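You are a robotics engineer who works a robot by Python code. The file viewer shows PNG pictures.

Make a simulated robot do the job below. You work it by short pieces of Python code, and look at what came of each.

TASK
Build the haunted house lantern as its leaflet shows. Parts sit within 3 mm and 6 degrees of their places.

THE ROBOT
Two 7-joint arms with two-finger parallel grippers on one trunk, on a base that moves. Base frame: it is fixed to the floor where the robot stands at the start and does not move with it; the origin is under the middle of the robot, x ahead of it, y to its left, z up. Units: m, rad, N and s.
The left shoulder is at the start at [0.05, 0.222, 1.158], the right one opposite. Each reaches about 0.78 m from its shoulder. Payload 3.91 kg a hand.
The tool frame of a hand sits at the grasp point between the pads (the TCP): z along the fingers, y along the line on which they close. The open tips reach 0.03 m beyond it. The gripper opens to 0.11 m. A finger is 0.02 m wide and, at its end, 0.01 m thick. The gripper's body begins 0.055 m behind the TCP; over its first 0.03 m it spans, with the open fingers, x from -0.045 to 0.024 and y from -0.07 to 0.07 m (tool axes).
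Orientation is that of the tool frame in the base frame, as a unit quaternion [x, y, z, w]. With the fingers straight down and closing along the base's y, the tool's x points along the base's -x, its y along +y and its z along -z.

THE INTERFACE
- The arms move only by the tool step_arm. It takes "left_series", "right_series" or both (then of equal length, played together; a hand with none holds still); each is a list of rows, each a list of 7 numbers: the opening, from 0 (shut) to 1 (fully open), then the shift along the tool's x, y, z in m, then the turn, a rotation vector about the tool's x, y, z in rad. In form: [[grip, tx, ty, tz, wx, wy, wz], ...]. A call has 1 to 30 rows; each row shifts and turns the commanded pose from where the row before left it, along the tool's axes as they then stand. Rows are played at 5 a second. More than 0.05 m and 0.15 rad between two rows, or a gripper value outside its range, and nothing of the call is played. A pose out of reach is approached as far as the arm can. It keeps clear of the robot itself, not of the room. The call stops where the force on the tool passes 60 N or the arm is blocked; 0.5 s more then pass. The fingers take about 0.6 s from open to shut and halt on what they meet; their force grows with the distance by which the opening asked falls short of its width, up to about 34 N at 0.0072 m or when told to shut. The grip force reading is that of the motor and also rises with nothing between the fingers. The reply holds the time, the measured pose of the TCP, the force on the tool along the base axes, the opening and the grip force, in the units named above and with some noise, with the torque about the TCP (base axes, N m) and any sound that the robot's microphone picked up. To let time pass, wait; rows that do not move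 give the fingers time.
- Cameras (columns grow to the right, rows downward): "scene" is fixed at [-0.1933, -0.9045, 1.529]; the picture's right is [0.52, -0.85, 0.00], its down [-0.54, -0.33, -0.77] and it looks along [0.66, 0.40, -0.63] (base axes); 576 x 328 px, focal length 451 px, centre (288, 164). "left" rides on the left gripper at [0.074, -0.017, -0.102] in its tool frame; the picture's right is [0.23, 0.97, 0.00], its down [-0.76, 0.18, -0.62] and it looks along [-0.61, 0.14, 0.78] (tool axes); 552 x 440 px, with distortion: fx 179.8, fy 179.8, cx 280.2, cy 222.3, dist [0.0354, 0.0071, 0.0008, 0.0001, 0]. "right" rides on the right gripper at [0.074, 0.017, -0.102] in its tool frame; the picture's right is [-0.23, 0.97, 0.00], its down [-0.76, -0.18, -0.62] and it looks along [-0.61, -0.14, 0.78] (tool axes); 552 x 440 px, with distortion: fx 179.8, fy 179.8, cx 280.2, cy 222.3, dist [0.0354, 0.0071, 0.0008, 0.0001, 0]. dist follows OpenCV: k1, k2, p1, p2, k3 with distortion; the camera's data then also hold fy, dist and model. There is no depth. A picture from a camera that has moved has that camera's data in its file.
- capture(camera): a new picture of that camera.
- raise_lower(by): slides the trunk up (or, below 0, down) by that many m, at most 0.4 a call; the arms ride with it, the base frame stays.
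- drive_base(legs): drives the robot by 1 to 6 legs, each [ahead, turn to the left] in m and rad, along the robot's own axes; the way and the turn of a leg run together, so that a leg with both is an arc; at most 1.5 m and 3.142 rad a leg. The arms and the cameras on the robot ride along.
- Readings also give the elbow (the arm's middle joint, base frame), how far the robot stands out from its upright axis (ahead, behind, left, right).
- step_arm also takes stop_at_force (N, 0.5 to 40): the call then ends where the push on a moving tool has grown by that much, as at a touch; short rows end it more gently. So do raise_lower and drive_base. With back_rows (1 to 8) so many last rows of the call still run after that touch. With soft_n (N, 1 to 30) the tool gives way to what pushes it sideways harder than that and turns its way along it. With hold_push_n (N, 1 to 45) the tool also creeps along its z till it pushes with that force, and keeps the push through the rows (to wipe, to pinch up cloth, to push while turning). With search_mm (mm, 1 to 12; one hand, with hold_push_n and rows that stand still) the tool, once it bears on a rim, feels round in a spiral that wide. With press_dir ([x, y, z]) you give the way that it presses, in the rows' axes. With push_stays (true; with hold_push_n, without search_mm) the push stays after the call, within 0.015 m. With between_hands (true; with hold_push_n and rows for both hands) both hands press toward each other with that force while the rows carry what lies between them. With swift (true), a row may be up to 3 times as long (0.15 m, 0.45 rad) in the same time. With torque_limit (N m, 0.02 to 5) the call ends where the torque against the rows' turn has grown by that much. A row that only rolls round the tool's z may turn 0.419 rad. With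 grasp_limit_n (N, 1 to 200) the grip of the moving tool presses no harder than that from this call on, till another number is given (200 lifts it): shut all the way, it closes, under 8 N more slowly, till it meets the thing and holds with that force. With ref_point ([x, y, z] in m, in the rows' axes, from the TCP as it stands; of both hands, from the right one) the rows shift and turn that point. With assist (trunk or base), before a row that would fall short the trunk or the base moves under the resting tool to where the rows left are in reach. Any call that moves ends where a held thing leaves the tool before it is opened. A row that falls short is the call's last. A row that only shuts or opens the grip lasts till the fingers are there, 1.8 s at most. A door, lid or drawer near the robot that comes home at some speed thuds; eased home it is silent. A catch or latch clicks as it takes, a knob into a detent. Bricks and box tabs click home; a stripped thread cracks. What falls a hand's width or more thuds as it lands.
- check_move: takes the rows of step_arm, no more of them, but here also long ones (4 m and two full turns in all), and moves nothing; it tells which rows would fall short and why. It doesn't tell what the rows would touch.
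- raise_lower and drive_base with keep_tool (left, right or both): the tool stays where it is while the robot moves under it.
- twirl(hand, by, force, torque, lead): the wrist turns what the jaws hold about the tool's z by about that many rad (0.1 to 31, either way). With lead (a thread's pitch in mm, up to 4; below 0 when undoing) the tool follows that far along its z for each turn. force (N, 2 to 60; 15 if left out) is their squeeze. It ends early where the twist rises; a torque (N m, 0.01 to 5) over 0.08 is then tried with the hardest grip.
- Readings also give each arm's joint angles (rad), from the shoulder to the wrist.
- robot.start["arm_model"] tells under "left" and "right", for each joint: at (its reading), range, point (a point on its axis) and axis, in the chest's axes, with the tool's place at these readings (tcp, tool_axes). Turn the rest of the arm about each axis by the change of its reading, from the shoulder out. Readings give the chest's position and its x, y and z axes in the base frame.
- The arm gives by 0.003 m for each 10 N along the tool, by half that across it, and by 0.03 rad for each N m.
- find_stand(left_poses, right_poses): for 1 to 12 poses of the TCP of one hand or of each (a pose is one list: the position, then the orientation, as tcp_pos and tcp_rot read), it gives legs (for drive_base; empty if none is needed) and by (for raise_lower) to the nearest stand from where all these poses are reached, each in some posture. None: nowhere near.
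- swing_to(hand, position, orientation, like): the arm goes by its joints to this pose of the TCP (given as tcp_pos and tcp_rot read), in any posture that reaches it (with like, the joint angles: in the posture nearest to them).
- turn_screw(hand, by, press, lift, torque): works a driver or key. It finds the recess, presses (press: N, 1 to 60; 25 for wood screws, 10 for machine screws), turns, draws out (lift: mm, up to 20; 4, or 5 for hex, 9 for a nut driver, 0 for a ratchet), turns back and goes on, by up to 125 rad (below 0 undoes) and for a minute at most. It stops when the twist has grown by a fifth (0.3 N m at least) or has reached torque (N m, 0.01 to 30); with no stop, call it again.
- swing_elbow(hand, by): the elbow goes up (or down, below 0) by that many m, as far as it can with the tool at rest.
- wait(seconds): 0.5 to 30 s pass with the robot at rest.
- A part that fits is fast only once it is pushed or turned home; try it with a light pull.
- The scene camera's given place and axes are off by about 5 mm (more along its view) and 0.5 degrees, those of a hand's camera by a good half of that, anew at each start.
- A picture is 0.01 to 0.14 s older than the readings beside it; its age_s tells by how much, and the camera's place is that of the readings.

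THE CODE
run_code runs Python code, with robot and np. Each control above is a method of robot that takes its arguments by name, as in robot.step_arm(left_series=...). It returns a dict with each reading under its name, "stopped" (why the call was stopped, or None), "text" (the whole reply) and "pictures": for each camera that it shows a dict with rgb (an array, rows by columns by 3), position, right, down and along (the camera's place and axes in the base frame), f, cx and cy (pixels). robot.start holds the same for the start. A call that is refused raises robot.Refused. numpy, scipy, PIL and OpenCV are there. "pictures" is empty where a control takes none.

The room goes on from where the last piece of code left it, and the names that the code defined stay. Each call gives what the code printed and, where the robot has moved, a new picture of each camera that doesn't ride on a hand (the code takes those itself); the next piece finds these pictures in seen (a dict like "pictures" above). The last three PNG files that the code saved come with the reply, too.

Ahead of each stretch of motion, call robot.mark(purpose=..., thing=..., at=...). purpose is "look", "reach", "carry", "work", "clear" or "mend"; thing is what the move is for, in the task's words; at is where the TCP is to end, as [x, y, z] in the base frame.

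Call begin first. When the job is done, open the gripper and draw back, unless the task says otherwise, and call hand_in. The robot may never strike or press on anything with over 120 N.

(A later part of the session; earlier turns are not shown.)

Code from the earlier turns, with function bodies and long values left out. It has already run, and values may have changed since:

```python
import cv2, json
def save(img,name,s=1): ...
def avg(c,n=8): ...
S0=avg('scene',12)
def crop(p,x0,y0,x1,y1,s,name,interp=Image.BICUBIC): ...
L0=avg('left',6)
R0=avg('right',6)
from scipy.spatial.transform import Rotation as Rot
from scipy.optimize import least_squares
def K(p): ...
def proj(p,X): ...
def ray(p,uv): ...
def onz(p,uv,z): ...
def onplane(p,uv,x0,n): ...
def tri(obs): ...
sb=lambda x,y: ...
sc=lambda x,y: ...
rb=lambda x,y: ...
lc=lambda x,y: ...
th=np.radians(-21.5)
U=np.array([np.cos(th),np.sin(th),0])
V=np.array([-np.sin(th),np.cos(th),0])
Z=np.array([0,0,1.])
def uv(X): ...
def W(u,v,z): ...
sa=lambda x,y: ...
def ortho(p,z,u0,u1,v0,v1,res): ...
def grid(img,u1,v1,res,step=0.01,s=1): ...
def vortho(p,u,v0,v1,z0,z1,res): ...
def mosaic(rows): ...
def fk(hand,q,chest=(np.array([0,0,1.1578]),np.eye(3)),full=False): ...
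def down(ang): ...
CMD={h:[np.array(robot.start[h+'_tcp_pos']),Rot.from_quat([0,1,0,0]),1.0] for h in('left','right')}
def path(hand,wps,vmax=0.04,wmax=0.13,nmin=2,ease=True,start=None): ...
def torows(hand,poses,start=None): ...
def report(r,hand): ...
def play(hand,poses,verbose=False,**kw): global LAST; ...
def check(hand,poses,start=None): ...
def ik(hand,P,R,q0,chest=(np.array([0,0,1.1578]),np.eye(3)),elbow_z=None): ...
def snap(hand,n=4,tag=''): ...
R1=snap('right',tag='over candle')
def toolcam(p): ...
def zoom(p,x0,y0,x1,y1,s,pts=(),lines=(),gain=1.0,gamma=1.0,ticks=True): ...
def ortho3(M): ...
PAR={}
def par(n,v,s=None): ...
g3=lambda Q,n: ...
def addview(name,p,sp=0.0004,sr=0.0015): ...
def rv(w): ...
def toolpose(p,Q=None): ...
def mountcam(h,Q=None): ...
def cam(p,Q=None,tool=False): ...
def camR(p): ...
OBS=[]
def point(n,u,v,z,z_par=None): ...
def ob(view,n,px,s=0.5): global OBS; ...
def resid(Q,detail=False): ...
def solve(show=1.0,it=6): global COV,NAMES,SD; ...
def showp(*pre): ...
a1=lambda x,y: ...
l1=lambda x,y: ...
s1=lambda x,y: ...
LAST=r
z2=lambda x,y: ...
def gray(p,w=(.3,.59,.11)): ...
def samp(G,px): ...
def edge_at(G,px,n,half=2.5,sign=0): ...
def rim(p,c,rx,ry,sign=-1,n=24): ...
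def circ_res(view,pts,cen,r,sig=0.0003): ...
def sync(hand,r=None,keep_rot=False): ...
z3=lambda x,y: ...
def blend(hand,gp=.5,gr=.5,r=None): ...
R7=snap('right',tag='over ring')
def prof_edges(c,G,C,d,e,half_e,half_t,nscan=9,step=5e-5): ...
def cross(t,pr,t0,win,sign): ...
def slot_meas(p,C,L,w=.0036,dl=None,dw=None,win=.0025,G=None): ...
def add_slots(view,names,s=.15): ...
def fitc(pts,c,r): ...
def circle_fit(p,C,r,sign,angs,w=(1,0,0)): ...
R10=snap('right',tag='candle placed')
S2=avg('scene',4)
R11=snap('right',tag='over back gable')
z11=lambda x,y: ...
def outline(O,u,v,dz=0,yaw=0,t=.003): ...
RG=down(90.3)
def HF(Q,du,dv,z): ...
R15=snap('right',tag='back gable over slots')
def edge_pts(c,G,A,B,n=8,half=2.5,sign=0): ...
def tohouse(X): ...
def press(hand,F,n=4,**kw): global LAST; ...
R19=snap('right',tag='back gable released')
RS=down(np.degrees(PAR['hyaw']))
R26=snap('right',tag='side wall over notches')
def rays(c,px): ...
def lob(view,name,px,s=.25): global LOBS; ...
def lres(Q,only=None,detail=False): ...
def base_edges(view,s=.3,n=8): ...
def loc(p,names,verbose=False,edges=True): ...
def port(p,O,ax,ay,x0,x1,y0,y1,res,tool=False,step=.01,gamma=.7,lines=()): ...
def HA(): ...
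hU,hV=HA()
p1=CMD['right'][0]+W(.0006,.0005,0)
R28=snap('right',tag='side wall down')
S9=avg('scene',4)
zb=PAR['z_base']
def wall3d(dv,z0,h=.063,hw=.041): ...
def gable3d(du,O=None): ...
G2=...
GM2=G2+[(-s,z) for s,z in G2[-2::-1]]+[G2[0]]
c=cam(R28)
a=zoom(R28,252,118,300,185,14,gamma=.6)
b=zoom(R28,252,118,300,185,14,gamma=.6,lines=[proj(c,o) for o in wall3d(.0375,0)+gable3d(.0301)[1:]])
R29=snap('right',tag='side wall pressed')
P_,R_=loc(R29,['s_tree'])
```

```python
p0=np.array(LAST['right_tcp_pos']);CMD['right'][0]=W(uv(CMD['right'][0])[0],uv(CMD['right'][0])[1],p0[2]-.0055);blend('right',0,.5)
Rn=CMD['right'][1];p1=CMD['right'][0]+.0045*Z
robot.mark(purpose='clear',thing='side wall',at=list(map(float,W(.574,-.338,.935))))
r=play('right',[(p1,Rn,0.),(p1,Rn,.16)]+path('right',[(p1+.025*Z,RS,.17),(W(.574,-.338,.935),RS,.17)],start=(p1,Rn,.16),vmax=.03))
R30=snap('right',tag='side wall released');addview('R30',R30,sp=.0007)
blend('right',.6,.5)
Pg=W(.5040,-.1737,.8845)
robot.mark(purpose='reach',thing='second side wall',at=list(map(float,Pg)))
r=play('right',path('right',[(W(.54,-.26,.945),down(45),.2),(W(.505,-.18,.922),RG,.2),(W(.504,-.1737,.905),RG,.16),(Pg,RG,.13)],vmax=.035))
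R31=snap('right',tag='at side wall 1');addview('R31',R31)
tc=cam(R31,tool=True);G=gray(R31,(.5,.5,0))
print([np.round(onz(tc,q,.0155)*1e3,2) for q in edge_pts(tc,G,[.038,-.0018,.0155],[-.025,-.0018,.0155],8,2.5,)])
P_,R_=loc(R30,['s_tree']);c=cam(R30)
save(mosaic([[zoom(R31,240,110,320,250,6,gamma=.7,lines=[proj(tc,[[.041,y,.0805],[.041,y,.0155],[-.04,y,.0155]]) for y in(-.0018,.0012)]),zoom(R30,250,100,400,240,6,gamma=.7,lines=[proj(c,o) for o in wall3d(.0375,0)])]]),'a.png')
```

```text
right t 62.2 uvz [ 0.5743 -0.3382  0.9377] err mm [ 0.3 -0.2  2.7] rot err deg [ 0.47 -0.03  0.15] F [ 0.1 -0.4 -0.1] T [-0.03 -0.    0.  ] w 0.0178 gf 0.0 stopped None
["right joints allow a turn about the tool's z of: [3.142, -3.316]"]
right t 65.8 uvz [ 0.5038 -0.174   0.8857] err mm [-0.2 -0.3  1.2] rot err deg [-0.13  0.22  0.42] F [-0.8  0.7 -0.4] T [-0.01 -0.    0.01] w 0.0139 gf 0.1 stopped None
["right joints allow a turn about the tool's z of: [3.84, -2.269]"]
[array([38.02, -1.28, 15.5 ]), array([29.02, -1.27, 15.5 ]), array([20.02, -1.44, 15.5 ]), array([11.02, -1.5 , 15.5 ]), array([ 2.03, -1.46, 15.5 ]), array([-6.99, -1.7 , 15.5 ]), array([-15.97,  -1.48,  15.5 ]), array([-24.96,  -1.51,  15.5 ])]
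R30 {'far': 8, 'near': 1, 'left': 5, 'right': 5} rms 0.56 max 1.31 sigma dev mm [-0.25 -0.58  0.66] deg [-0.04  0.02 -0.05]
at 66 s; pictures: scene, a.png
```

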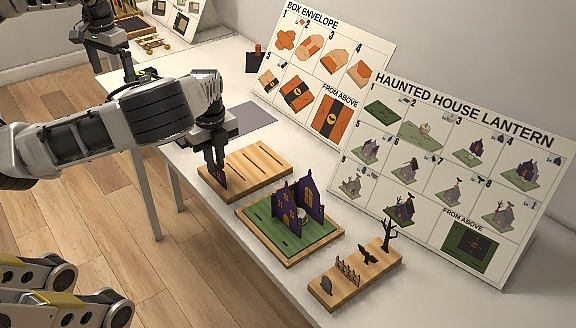

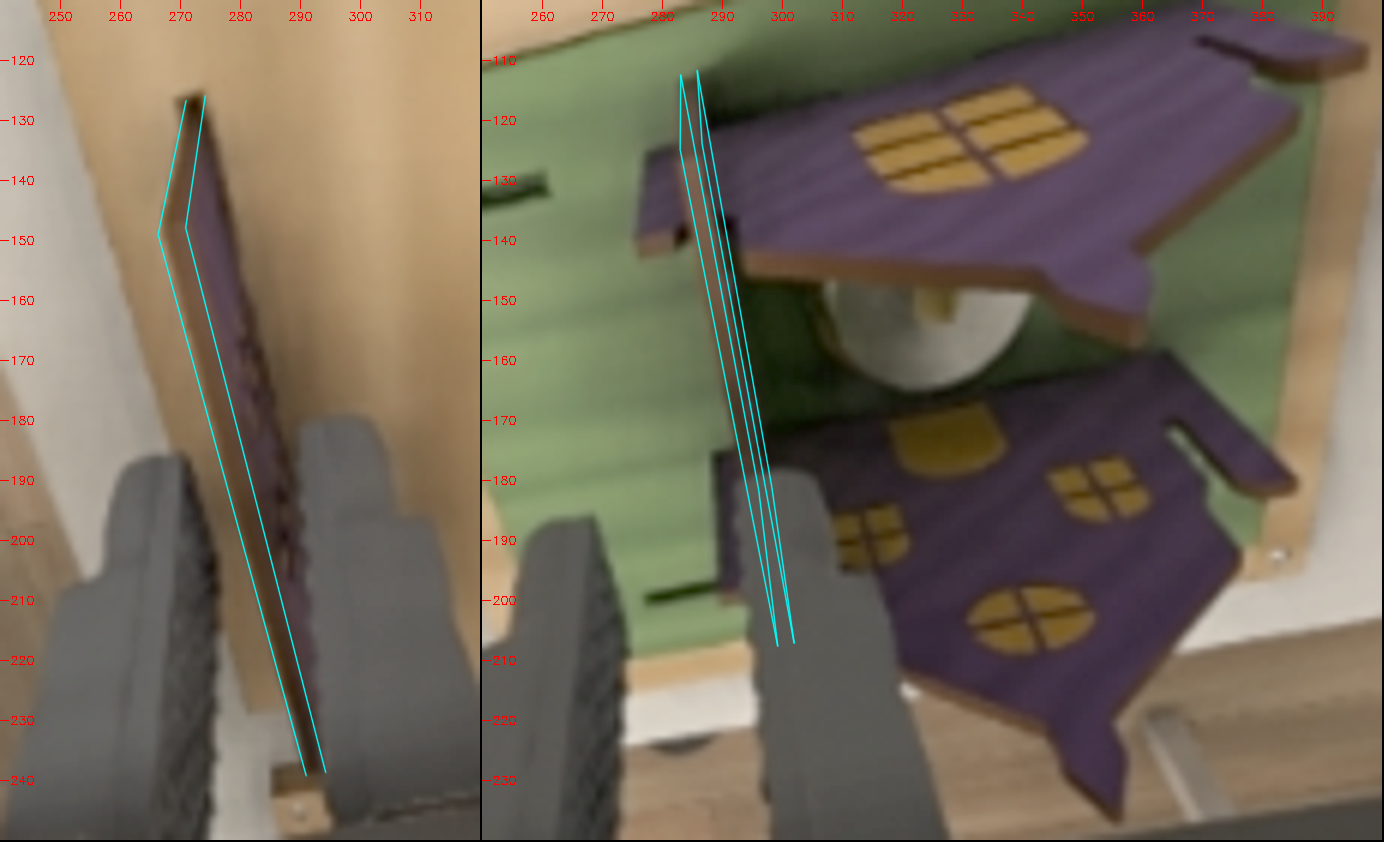

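```python
blend('right',.5,.6)
Pg=CMD['right'][0]+W(.0002,0,-.0013)
Ps=HF(PAR,0,-.0375-.0003,.966)
ps=path('right',[(Pg+.024*Z,RG)],vmax=.008,ease=False,start=(Pg,RG,0.))
ps+=path('right',[(W(.512,-.20,.975),down(75)),(W(.555,-.31,1.036),down(20)),(W(.577,-.405,1.04),RS),(HF(PAR,0,-.042,1.015),RS),(Ps,RS)],start=ps[-1],vmax=.03)
print(len(ps));print(np.array([tohouse(p[0]-.079*Z) for p in ps]).round(0)[8:].tolist())
rr=robot.check_move(right_series=torows('right',ps));print(rr['text'])
```

```text
22
[[-56.0, 165.0, 104.0], [-50.0, 153.0, 114.0], [-45.0, 140.0, 123.0], [-39.0, 125.0, 130.0], [-32.0, 109.0, 136.0], [-26.0, 92.0, 140.0], [-20.0, 72.0, 143.0], [-12.0, 45.0, 145.0], [-4.0, 13.0, 146.0], [0.0, -15.0, 146.0], [0.0, -39.0, 130.0], [-0.0, -42.0, 103.0], [-0.0, -40.0, 82.0], [-0.0, -38.0, 72.0]]
every row is in reach
at 66 s; pictures: scene
```

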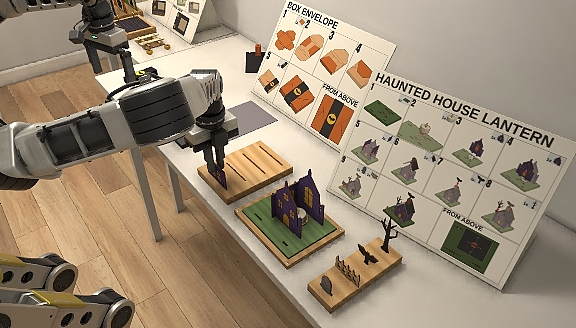

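```python
r=play('right',[(Pg,RG,.11),(Pg,RG,0.)])
robot.mark(purpose='carry',thing='second side wall',at=list(map(float,Ps)))
if r['right_grip_force']>20 and r['right_gripper_width']>.001:r=play('right',ps)
R32=snap('right',tag='side wall 1 over notches');addview('R32',R32,sp=.001)
P_,R_=loc(R32,['s_tree']);print(uv(P_),'ends',tohouse(P_+R_@[.03,-.0003,.079]),tohouse(P_+R_@[-.03,-.0003,.079]))
tc=cam(R32,tool=True);G=gray(R32,(0,1,0))
print([np.round(onz(tc,q,.0805)*1e3,2) for q in edge_pts(tc,G,[.018,.001,.0805],[.0,.001,.0805],4,1.8)])
save(mosaic([[zoom(R32,170,90,330,230,7,gamma=.7),zoom(R32,255,115,300,195,12,gamma=.7,lines=[proj(tc,[[.041,y,.0785],[.041,y,.0145],[0,y,.0145]]) for y in(-.0018,.0012)])]]),'a.png')
S10=avg('scene',4);S10['hand']='scene';save(port(S10,HF(PAR,0,-.0375-.0015,zb),hU,Z,-.06,.06,0.0,.16,.00018),'b.png')
```

```text
right t 66.6 uvz [ 0.5033 -0.174   0.8843] err mm [-0.8 -0.2  0.5] rot err deg [ 0.28 -0.19  0.1 ] F [-0.1 -0.1  0.4] T [0.02 0.03 0.  ] w 0.0018 gf 34.2 stopped None
["right joints allow a turn about the tool's z of: [3.84, -2.269]"]
right t 71.4 uvz [ 0.5773 -0.4247  0.9651] err mm [ 0.3  0.  -0.9] rot err deg [ 0.25 -0.07  0.04] F [-0.8 -0.7 -1. ] T [0.02 0.01 0.01] w 0.0018 gf 34.5 stopped None
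["right joints allow a turn about the tool's z of: [3.491, -2.967]"]
code26:14: RuntimeWarning: invalid value encountered in scalar divide
  return m[j0:j1+1]@t[j0:j1+1]/m[j0:j1+1].sum()
Traceback (most recent call last):
  File "code60", line 6, in <module>
    P_,R_=loc(R32,['s_tree']);print(uv(P_),'ends',tohouse(P_+R_@[.03,-.0003,.079]),tohouse(P_+R_@[-.03,-.0003,.079]))
          ~~~^^^^^^^^^^^^^^^^
  File "code52", line 50, in loc
    s=least_squares(f,np.array([PAR[k] for k in keys]),x_scale=1e-3,loss='soft_l1',f_scale=2);PAR.update(zip(keys,s.x))
ValueError: Residuals are not finite in the initial point.
at 71 s; pictures: scene
```

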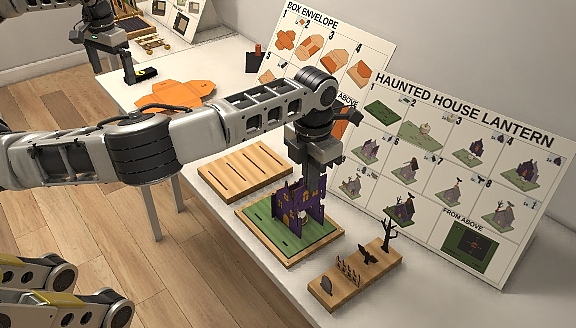

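```python
OBS=[o for o in OBS if np.all(np.isfinite(o[2])) and o[0]!='R32']
P_,R_=loc(R32,[]);print(uv(P_),'ends',tohouse(P_+R_@[.03,-.0003,.079]),tohouse(P_+R_@[-.03,-.0003,.079]))
tc=cam(R32,tool=True);G=gray(R32,(0,1,0))
print([np.round(onz(tc,q,.0805)*1e3,2) for q in edge_pts(tc,G,[.018,.001,.0805],[.0,.001,.0805],4,1.8)])
c=cam(R32)
save(mosaic([[zoom(R32,170,90,330,230,7,gamma=.7,lines=[proj(c,gable3d(.0301)[1])]),zoom(R32,255,115,300,195,12,gamma=.7,lines=[proj(tc,[[.041,y,.0785],[.041,y,.0145],[0,y,.0145]]) for y in(-.0018,.0012)])]]),'a.png')
S10=avg('scene',4);S10['hand']='scene';save(port(S10,HF(PAR,0,-.0375-.0015,zb),hU,Z,-.06,.06,0.0,.16,.00018),'b.png')
```

```text
R32 {'far': 8, 'near': 2, 'left': 8, 'right': 8} rms 0.27 max 0.57 sigma dev mm [-0.86 -1.1   0.64] deg [-0.01  0.02  0.02]
[ 0.5765 -0.4258  0.9657] ends [ 29.5473 -38.1301  72.1406] [-30.4525 -38.2991  72.0893]
[array([18.  ,  1.03, 80.5 ]), array([12.  ,  0.88, 80.5 ]), array([ 6.  ,  0.56, 80.5 ]), array([-0. , -0.3, 80.5])]
at 71 s; pictures: a.png, b.png
```

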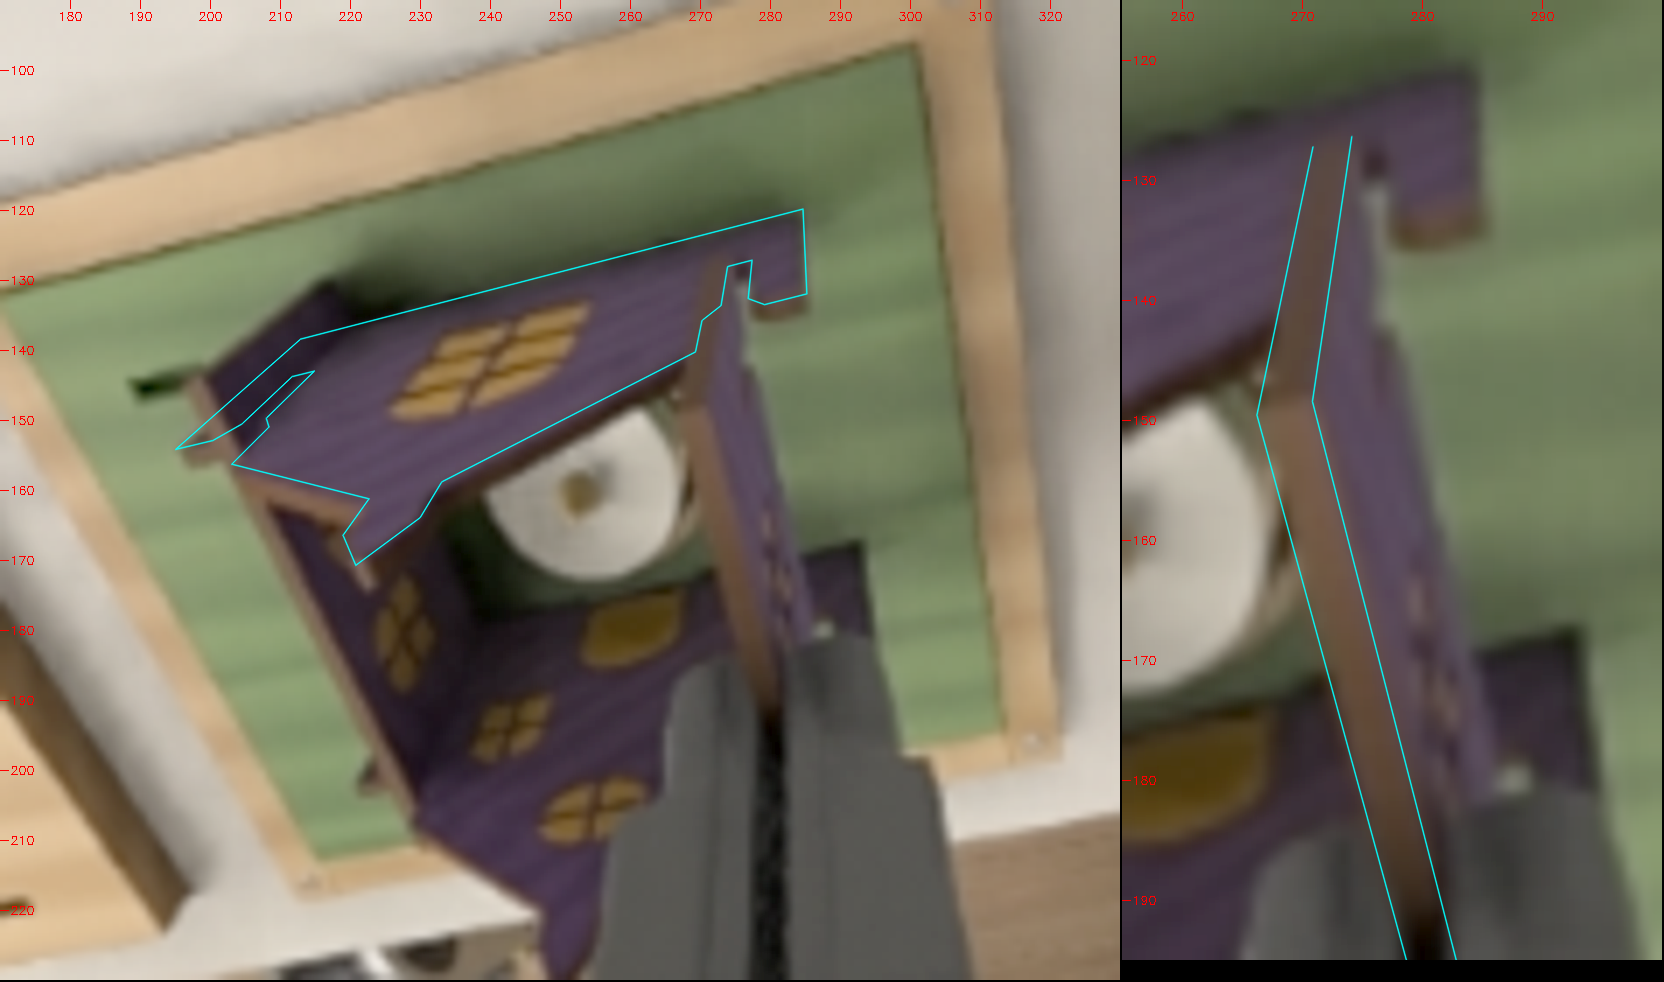

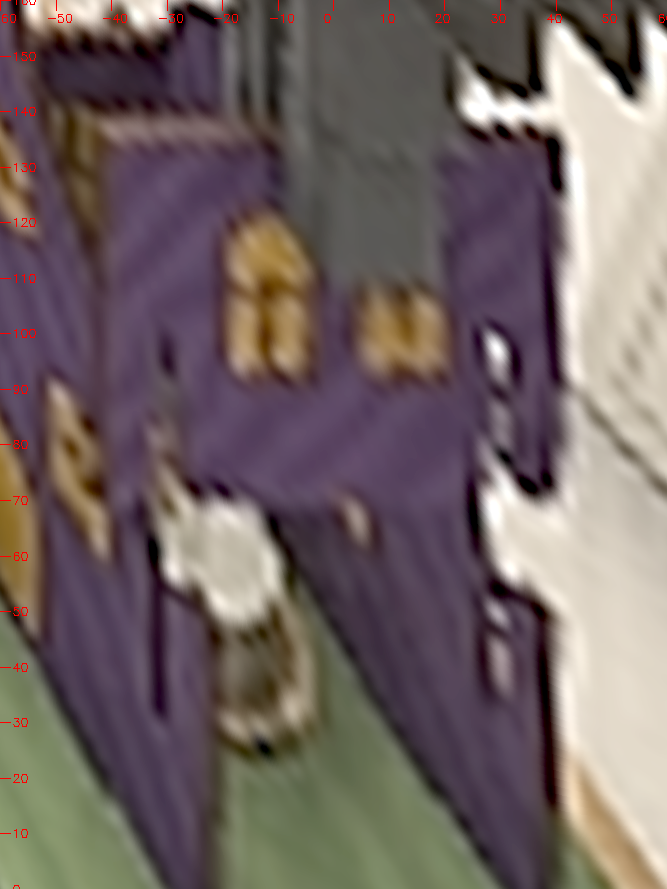

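```python
robot.mark(purpose='work',thing='second side wall',at=list(map(float,HF(PAR,0,-.0375,.895))))
p1=CMD['right'][0]+W(.0002,.0005,0)
zs=[.003]+list(np.arange(.008,.064,.005))+[.066,.068,.070,.072,.074,.076,.078]
r=play('right',[(p1-z*Z,RS,0.) for z in zs],stop_at_force=7)
R33=snap('right',tag='side wall 1 down');addview('R33',R33,sp=.0008)
P_,R_=loc(R33,[]);print(uv(P_),'ends',tohouse(P_+R_@[.03,-.0003,.079]),tohouse(P_+R_@[-.03,-.0003,.079]))
S11=avg('scene',4);S11['hand']='scene';c=cam(S11)
save(mosaic([[zoom(R33,200,105,340,245,6,gamma=.7),zoom(S11,262,160,342,250,9,gamma=.7,lines=[proj(c,wall3d(-.0375,0)[0])])]]),'a.png')
```

```text
right t 75.8 uvz [ 0.576  -0.4238  0.8957] err mm [-1.2  0.4  7.7] rot err deg [ 0.16 -0.2   0.04] F [-0.2 -0.7  3. ] T [-0.03 -0.03  0.  ] w 0.0018 gf 34.3 stopped stopped in row 19 (right hand): the force on the tool changed by as much as was asked; the commanded pose now lies on the row's line, as far along as the tool got
["right joints allow a turn about the tool's z of: [3.491, -2.967]", "stopped in row 19 (right hand): the force on the tool changed by as much as was asked; the commanded pose now lies on the row's line, as far along as the tool got"]
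R33 {'far': 7, 'near': 1, 'left': 2, 'right': 8} rms 0.32 max 1.18 sigma dev mm [ 0.48 -0.99  0.75] deg [-0.01 -0.   -0.  ]
[ 0.5765 -0.4248  0.8964] ends [ 29.7906 -37.2818   2.9261] [-30.2088 -37.4324   2.7092]
at 76 s; pictures: scene, a.png
```

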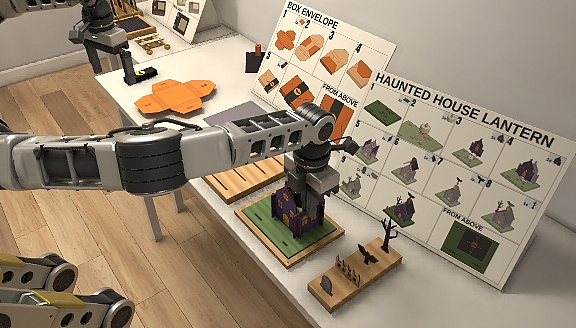

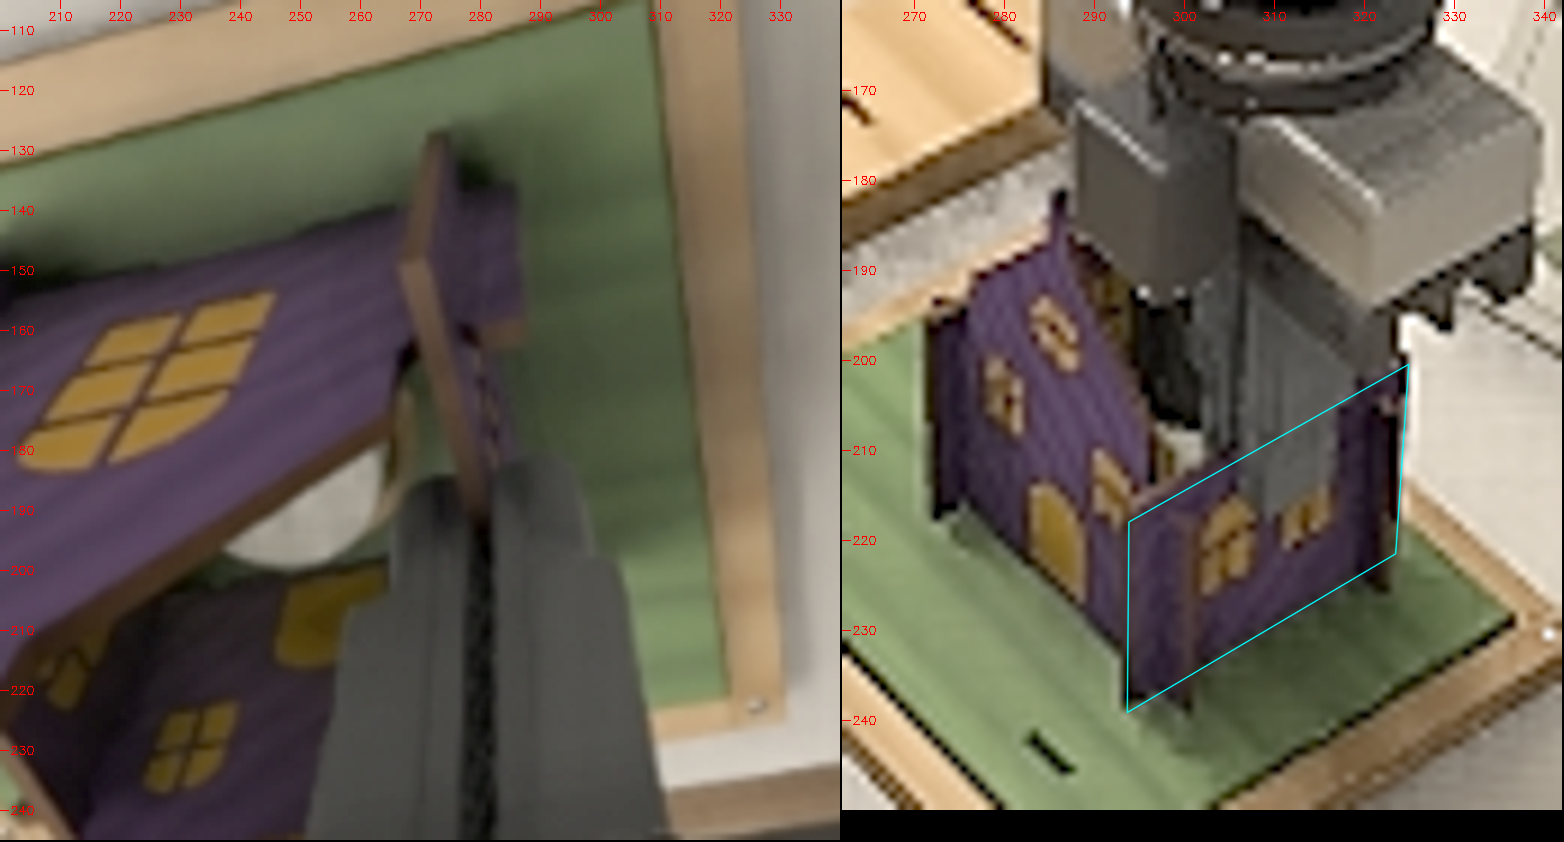

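```python
save(zoom(S2,238,36,278,80,26,gamma=.6),'a.png')
src=np.float32([[1125,203],[1728+20,432],[1503,868],[980,572]])/3
H=cv2.getPerspectiveTransform(src,np.float32([[0,0],[1600,0],[1600,1200],[0,1200]]))
leaf=cv2.warpPerspective(S0['rgb'],H,(1600,1200),flags=cv2.INTER_CUBIC)
for p in(R7,R10,R15,R19):save(p['rgb'],'tmp.png')
save(mosaic([[R10['rgb'],R19['rgb'],R26['rgb']],[R32['rgb'],R11['rgb'],R1['rgb']]]),'b.png')
```

```text
at 76 s; pictures: a.png, tmp.png, b.png
```

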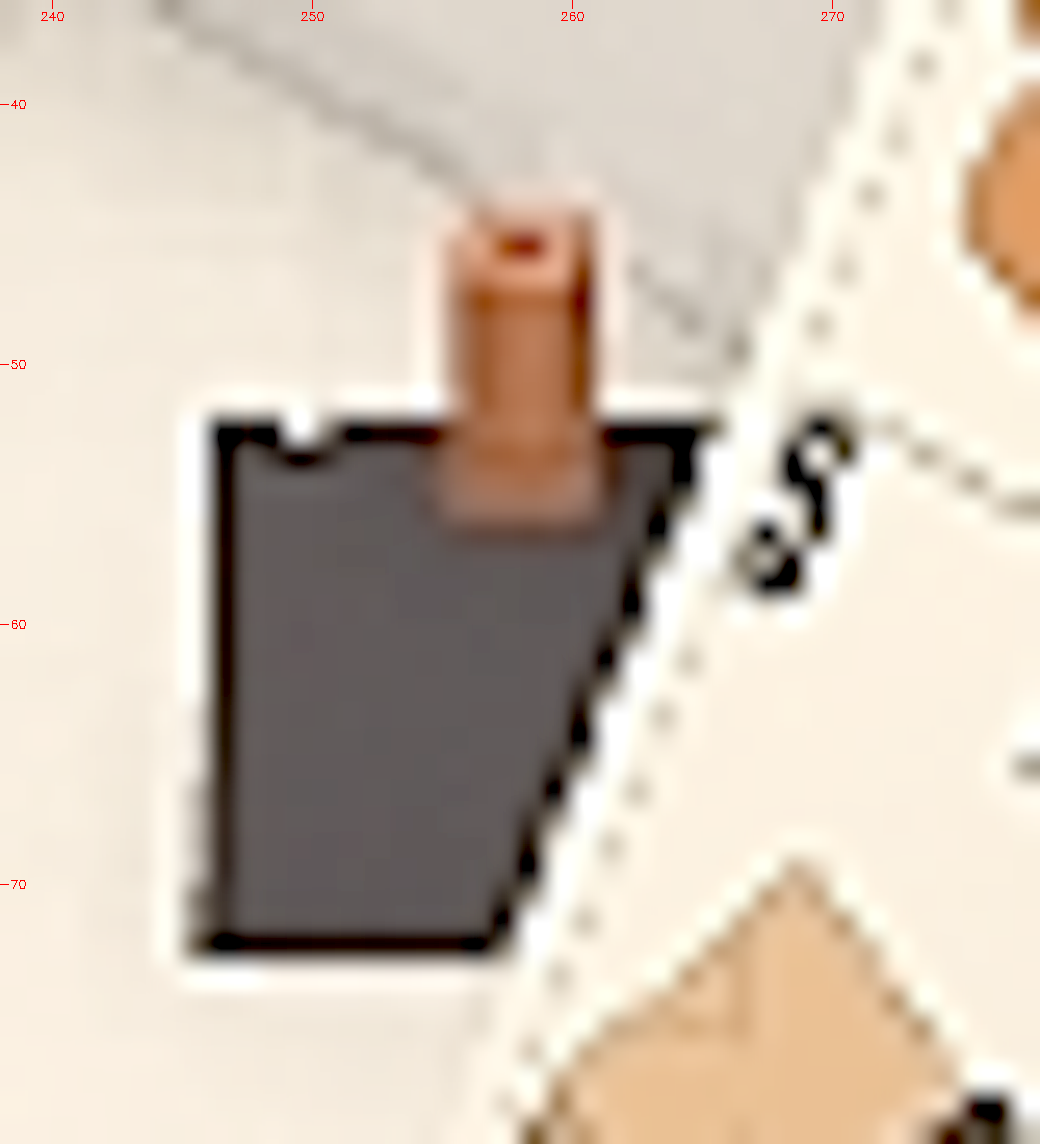

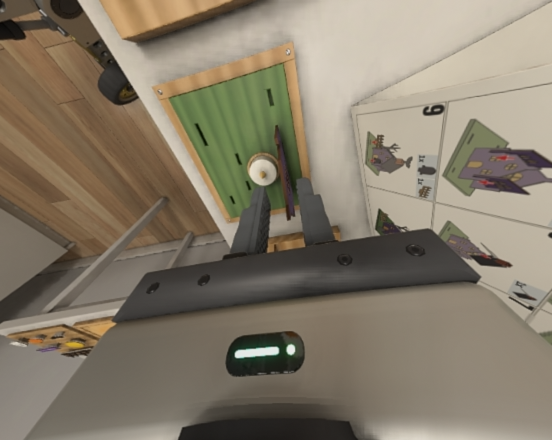

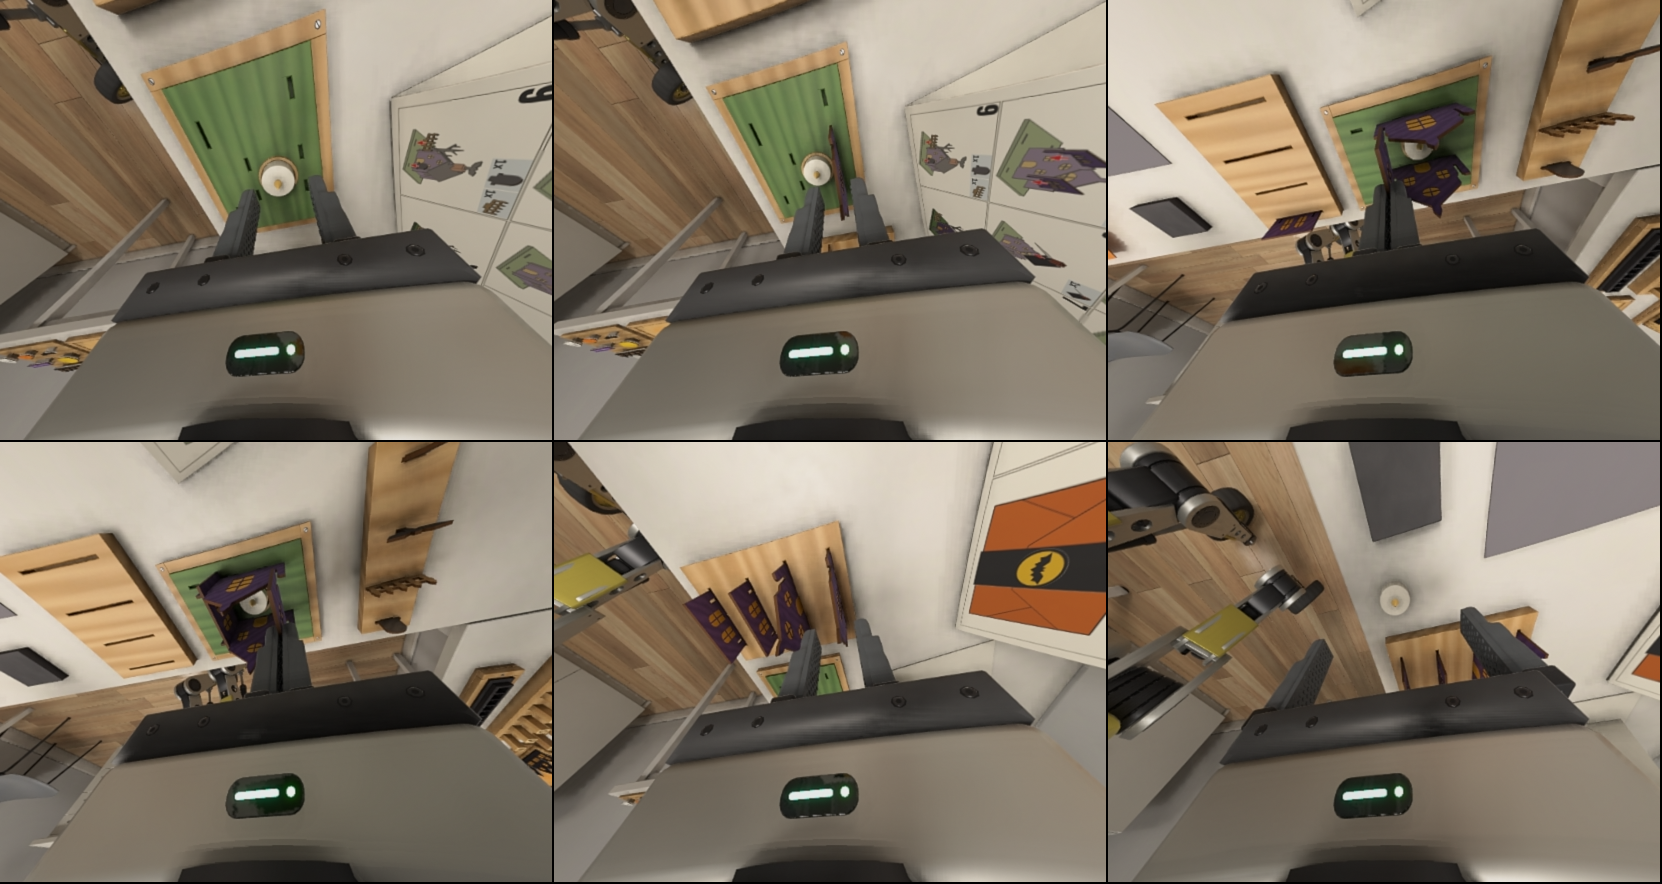

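```python
def omap(p,z,u0=-1.6,u1=1.1,v0=-1.6,v1=1.8,res=.005):
    c=cam(p);us=np.arange(u1,u0,-res);vs=np.arange(v1,v0,-res)
    G=(us[:,None,None]*U+vs[None,:,None]*V+z*Z).reshape(-1,3)
    d=(G-c['position'])@c['M'].T;ok=(d[:,2]>0)&(np.hypot(d[:,0],d[:,1])<2.2*d[:,2])
    px=proj(c,G);px[~ok]=-100;px=px.reshape(len(us),len(vs),2).astype(np.float32)-.5
    im=cv2.remap(p['rgb'],px[...,0],px[...,1],cv2.INTER_LINEAR);im=(255*(im/255.)**.7).astype(np.uint8)
    for k in np.arange(-1.5,1.8,.5):
        y=int((u1-k)/res);x=int((v1-k)/res)
        cv2.line(im,(0,y),(im.shape[1],y),(0,255,255),1);cv2.line(im,(x,0),(x,im.shape[0]),(0,255,255),1);cv2.putText(im,'%.1f'%k,(0,y),0,.4,(255,0,0));cv2.putText(im,'%.1f'%k,(x,12),0,.4,(255,0,0))
    return im
save(mosaic([[omap(R0,0),omap(L0,0)],[omap(R32,0),omap(R1,0)]]),'a.png')
save(mosaic([[omap(R0,.8),omap(R19,.8)],[omap(R32,.8),omap(R26,.8)]]),'b.png')
```

```text
at 76 s; pictures: a.png, b.png
```

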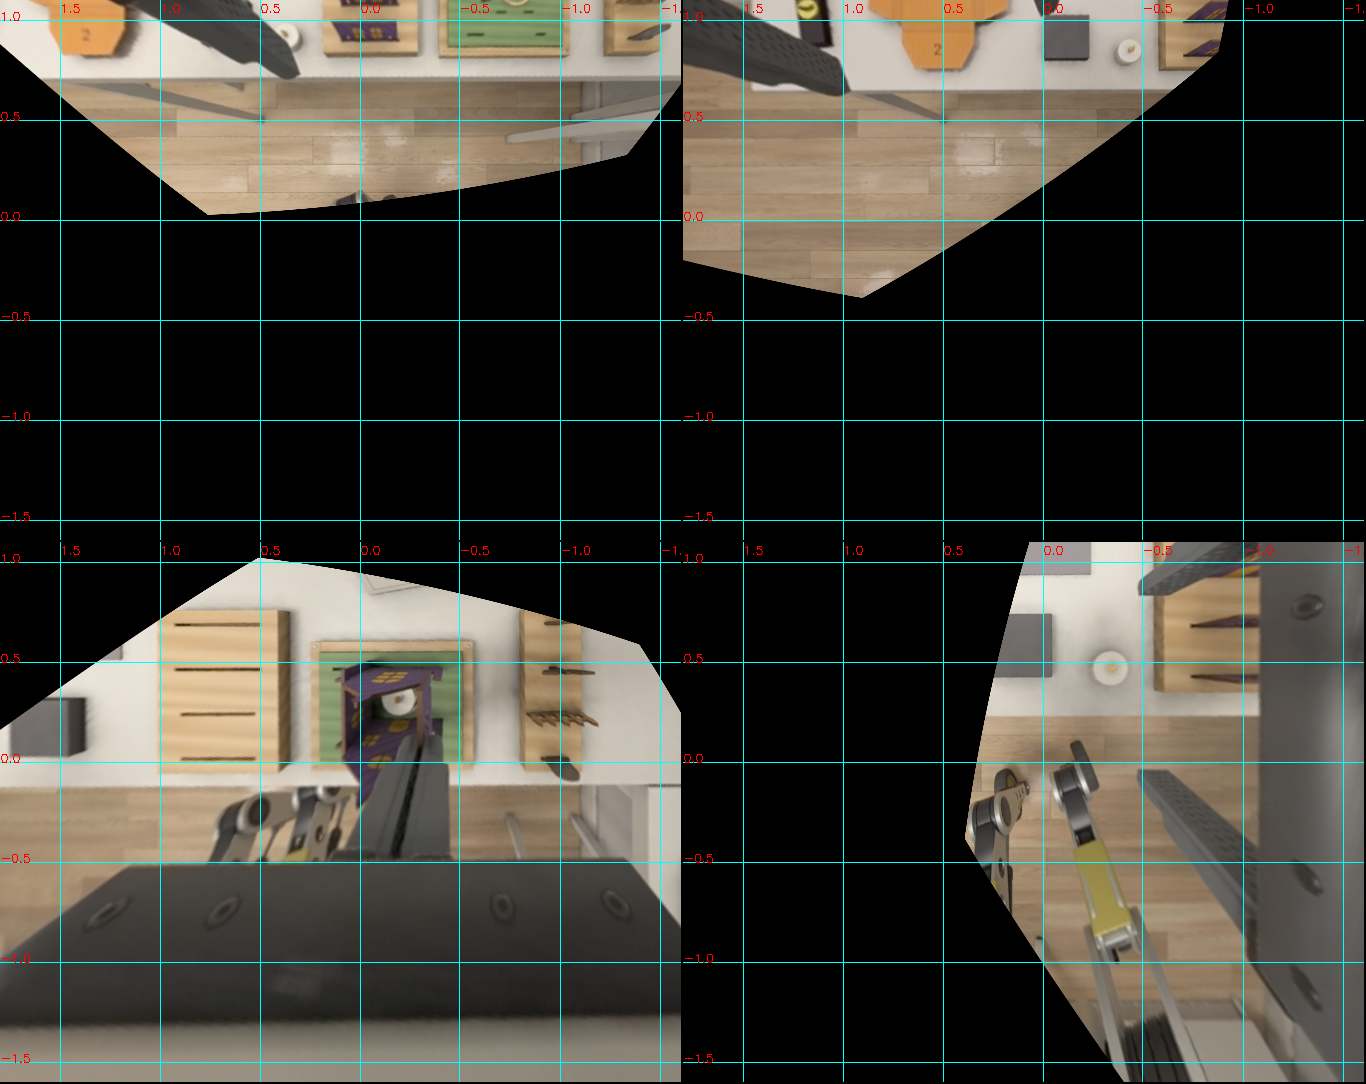

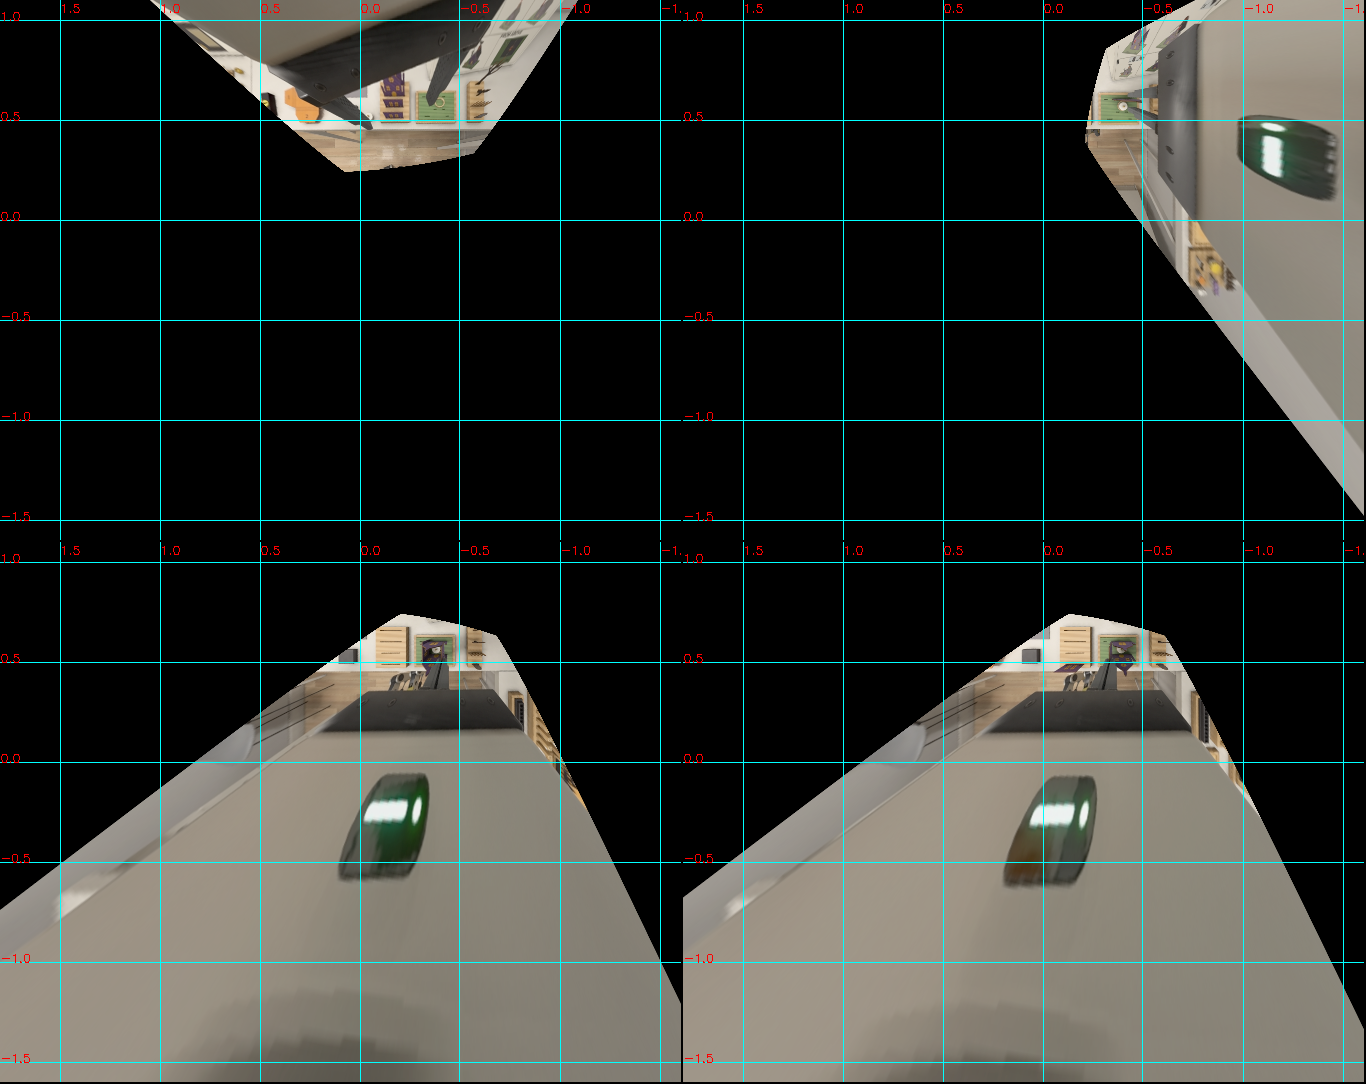

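```python
c=cam(S2);zt=PAR['z_table']
def roofpt(x,a,b,z):
    d=np.cos(x[2])*U+np.sin(x[2])*V;return W(x[0],x[1],zt+z)+a*d+b*np.cross(Z,d)
def f(x):
    hl,hw,H,Hc=x[3:7]
    e=list((proj(c,[roofpt(x,-hl,0,H),roofpt(x,-hl,-hw,.001),roofpt(x,0,0,Hc)])-[[246.0,52.0],[245.3,73.0],[258.2,45.4]]).ravel()/.3)
    e+=[(proj(c,roofpt(x,-.030,0,H))[0,0]-249.6)/.3,(proj(c,roofpt(x,0,-hw,.001))[0,1]-73.0)/.15,(proj(c,roofpt(x,.025,0,H))[0,1]-52.1)/.15,(hl-.041)/.001,(hw-.049)/.002,(H-hw-.001)/.003]
    return e
s=least_squares(f,[.93,.29,-.6,.041,.049,.05,.08]);print(s.x,np.degrees(s.x[2]),s.fun.round(1));RF=s.x
print('chimney top',roofpt(RF,0,0,RF[6]),uv(roofpt(RF,0,0,RF[6])))
print(LAST['stands out'],LAST['left_joint angles'],LAST['right_joint angles'])
def chest_at(u,v,head,z):
    a=th+np.radians(head);return W(u,v,z),Rot.from_euler('z',a).as_matrix()
def tilt(ang,t):
    # tool x along ang (deg from +u), fingers tilted by t deg toward -x (away from the camera side)
    return down(ang)*Rot.from_euler('y',-t,degrees=True)
ra=np.degrees(RF[2]);Pc=roofpt(RF,0,0,RF[6]+.008)
ql=np.array(LAST['left_joint angles'])
for (u,v,h) in[(.25,.1,0),(.3,.11,21.5),(.3,.1,0),(.3,.1,-20),(.25,.15,-20),(.25,.2,-30)]:
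    for t in(0,20,35):
        R_=tilt(ra+180,t);q,e,a,el=ik('left',Pc,R_,ql,chest_at(u,v,h,1.07),elbow_z=1.1);print(u,v,h,t,uv(R_.as_matrix()[:,2]).round(2),q.round(2),round(e,3),round(a,1),uv(el).round(2))
```

```text
[ 0.9322  0.2806 -0.6845  0.0418  0.0505  0.0535  0.0775] -39.21653843531341 [ 0.3 -0.4  0.5 -0.5 -0.6  0.  -0.2  0.1  0.3  0.8  0.7  0.7]
chimney top [ 0.9702 -0.0806  0.877 ] [0.9322 0.2806 0.877 ]
[0.496, 0.293, 0.321, 0.673] [1.808, 0.194, -1.487, 1.395, -1.361, 1.737, -1.913] [-0.553, 1.883, 0.216, 1.189, -1.18, 1.349, 0.059]
0.25 0.1 0 0 [ 0.  0. -1.] [ 1.65  0.34 -1.75  0.99 -1.57  1.38 -3.  ] 0.073 14.3 [0.59 0.4  1.09]
0.25 0.1 0 20 [ 0.26 -0.22 -0.94] [ 1.66  0.48 -1.8   1.13 -1.57  1.03 -3.  ] 0.047 11.0 [0.57 0.44 1.09]
0.25 0.1 0 35 [ 0.44 -0.36 -0.82] [ 1.66  0.57 -1.87  1.23 -1.57  0.72 -3.  ] 0.034 8.7 [0.56 0.47 1.09]
0.3 0.11 21.5 0 [ 0.  0. -1.] [ 1.65 -0.1  -1.75  0.89 -1.57  1.33 -3.  ] 0.09 16.9 [0.56 0.4  1.09]
0.3 0.11 21.5 20 [ 0.26 -0.22 -0.94] [ 1.64  0.02 -1.78  1.01 -1.57  1.   -3.  ] 0.061 13.3 [0.55 0.43 1.09]
0.3 0.11 21.5 35 [ 0.44 -0.36 -0.82] [ 1.64  0.1  -1.83  1.1  -1.57  0.71 -3.  ] 0.045 10.8 [0.54 0.45 1.08]
0.3 0.1 0 0 [ 0.  0. -1.] [ 1.64  0.41 -1.7   1.1  -1.57  1.45 -3.  ] 0.049 10.0 [0.63 0.42 1.09]
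0.3 0.1 0 20 [ 0.26 -0.22 -0.94] [ 1.66  0.57 -1.76  1.28 -1.57  1.08 -3.  ] 0.029 7.0 [0.61 0.47 1.09]
0.3 0.1 0 35 [ 0.44 -0.36 -0.82] [ 1.68  0.68 -1.86  1.4  -1.57  0.75 -3.  ] 0.018 5.1 [0.59 0.49 1.09]
0.3 0.1 -20 0 [ 0.  0. -1.] [ 1.65  0.95 -1.68  1.36 -1.57  1.52 -3.  ] 0.024 5.1 [0.68 0.44 1.08]
0.3 0.1 -20 20 [ 0.26 -0.22 -0.94] [ 1.75  1.14 -1.84  1.56 -1.57  1.11 -3.  ] 0.013 3.3 [0.64 0.49 1.09]
0.3 0.1 -20 35 [ 0.44 -0.36 -0.82] [ 1.97  1.24 -2.16  1.69 -1.57  0.73 -3.  ] 0.007 2.1 [0.62 0.51 1.1 ]
0.25 0.15 -20 0 [ 0.  0. -1.] [ 1.64  0.75 -1.68  1.13 -1.57  1.49 -3.  ] 0.036 7.3 [0.65 0.44 1.08]
0.25 0.15 -20 20 [ 0.26 -0.22 -0.94] [ 1.67  0.92 -1.76  1.33 -1.57  1.12 -3.  ] 0.017 4.3 [0.63 0.49 1.09]
0.25 0.15 -20 35 [ 0.44 -0.36 -0.82] [ 1.73  1.04 -1.9   1.46 -1.57  0.77 -3.  ] 0.009 2.4 [0.61 0.52 1.09]
0.25 0.2 -30 0 [ 0.  0. -1.] [ 1.61  0.9  -1.63  1.16 -1.57  1.54 -3.  ] 0.018 3.6 [0.69 0.46 1.08]
0.25 0.2 -30 20 [ 0.26 -0.22 -0.94] [ 1.66  1.1  -1.73  1.38 -1.57  1.16 -3.  ] 0.002 0.6 [0.66 0.51 1.08]
0.25 0.2 -30 35 [ 0.44 -0.36 -0.82] [ 1.9   1.21 -2.1   1.56 -1.57  0.75 -2.93] 0.0 0.0 [0.64 0.54 1.1 ]
at 76 s; pictures: none, as the robot has not moved
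```

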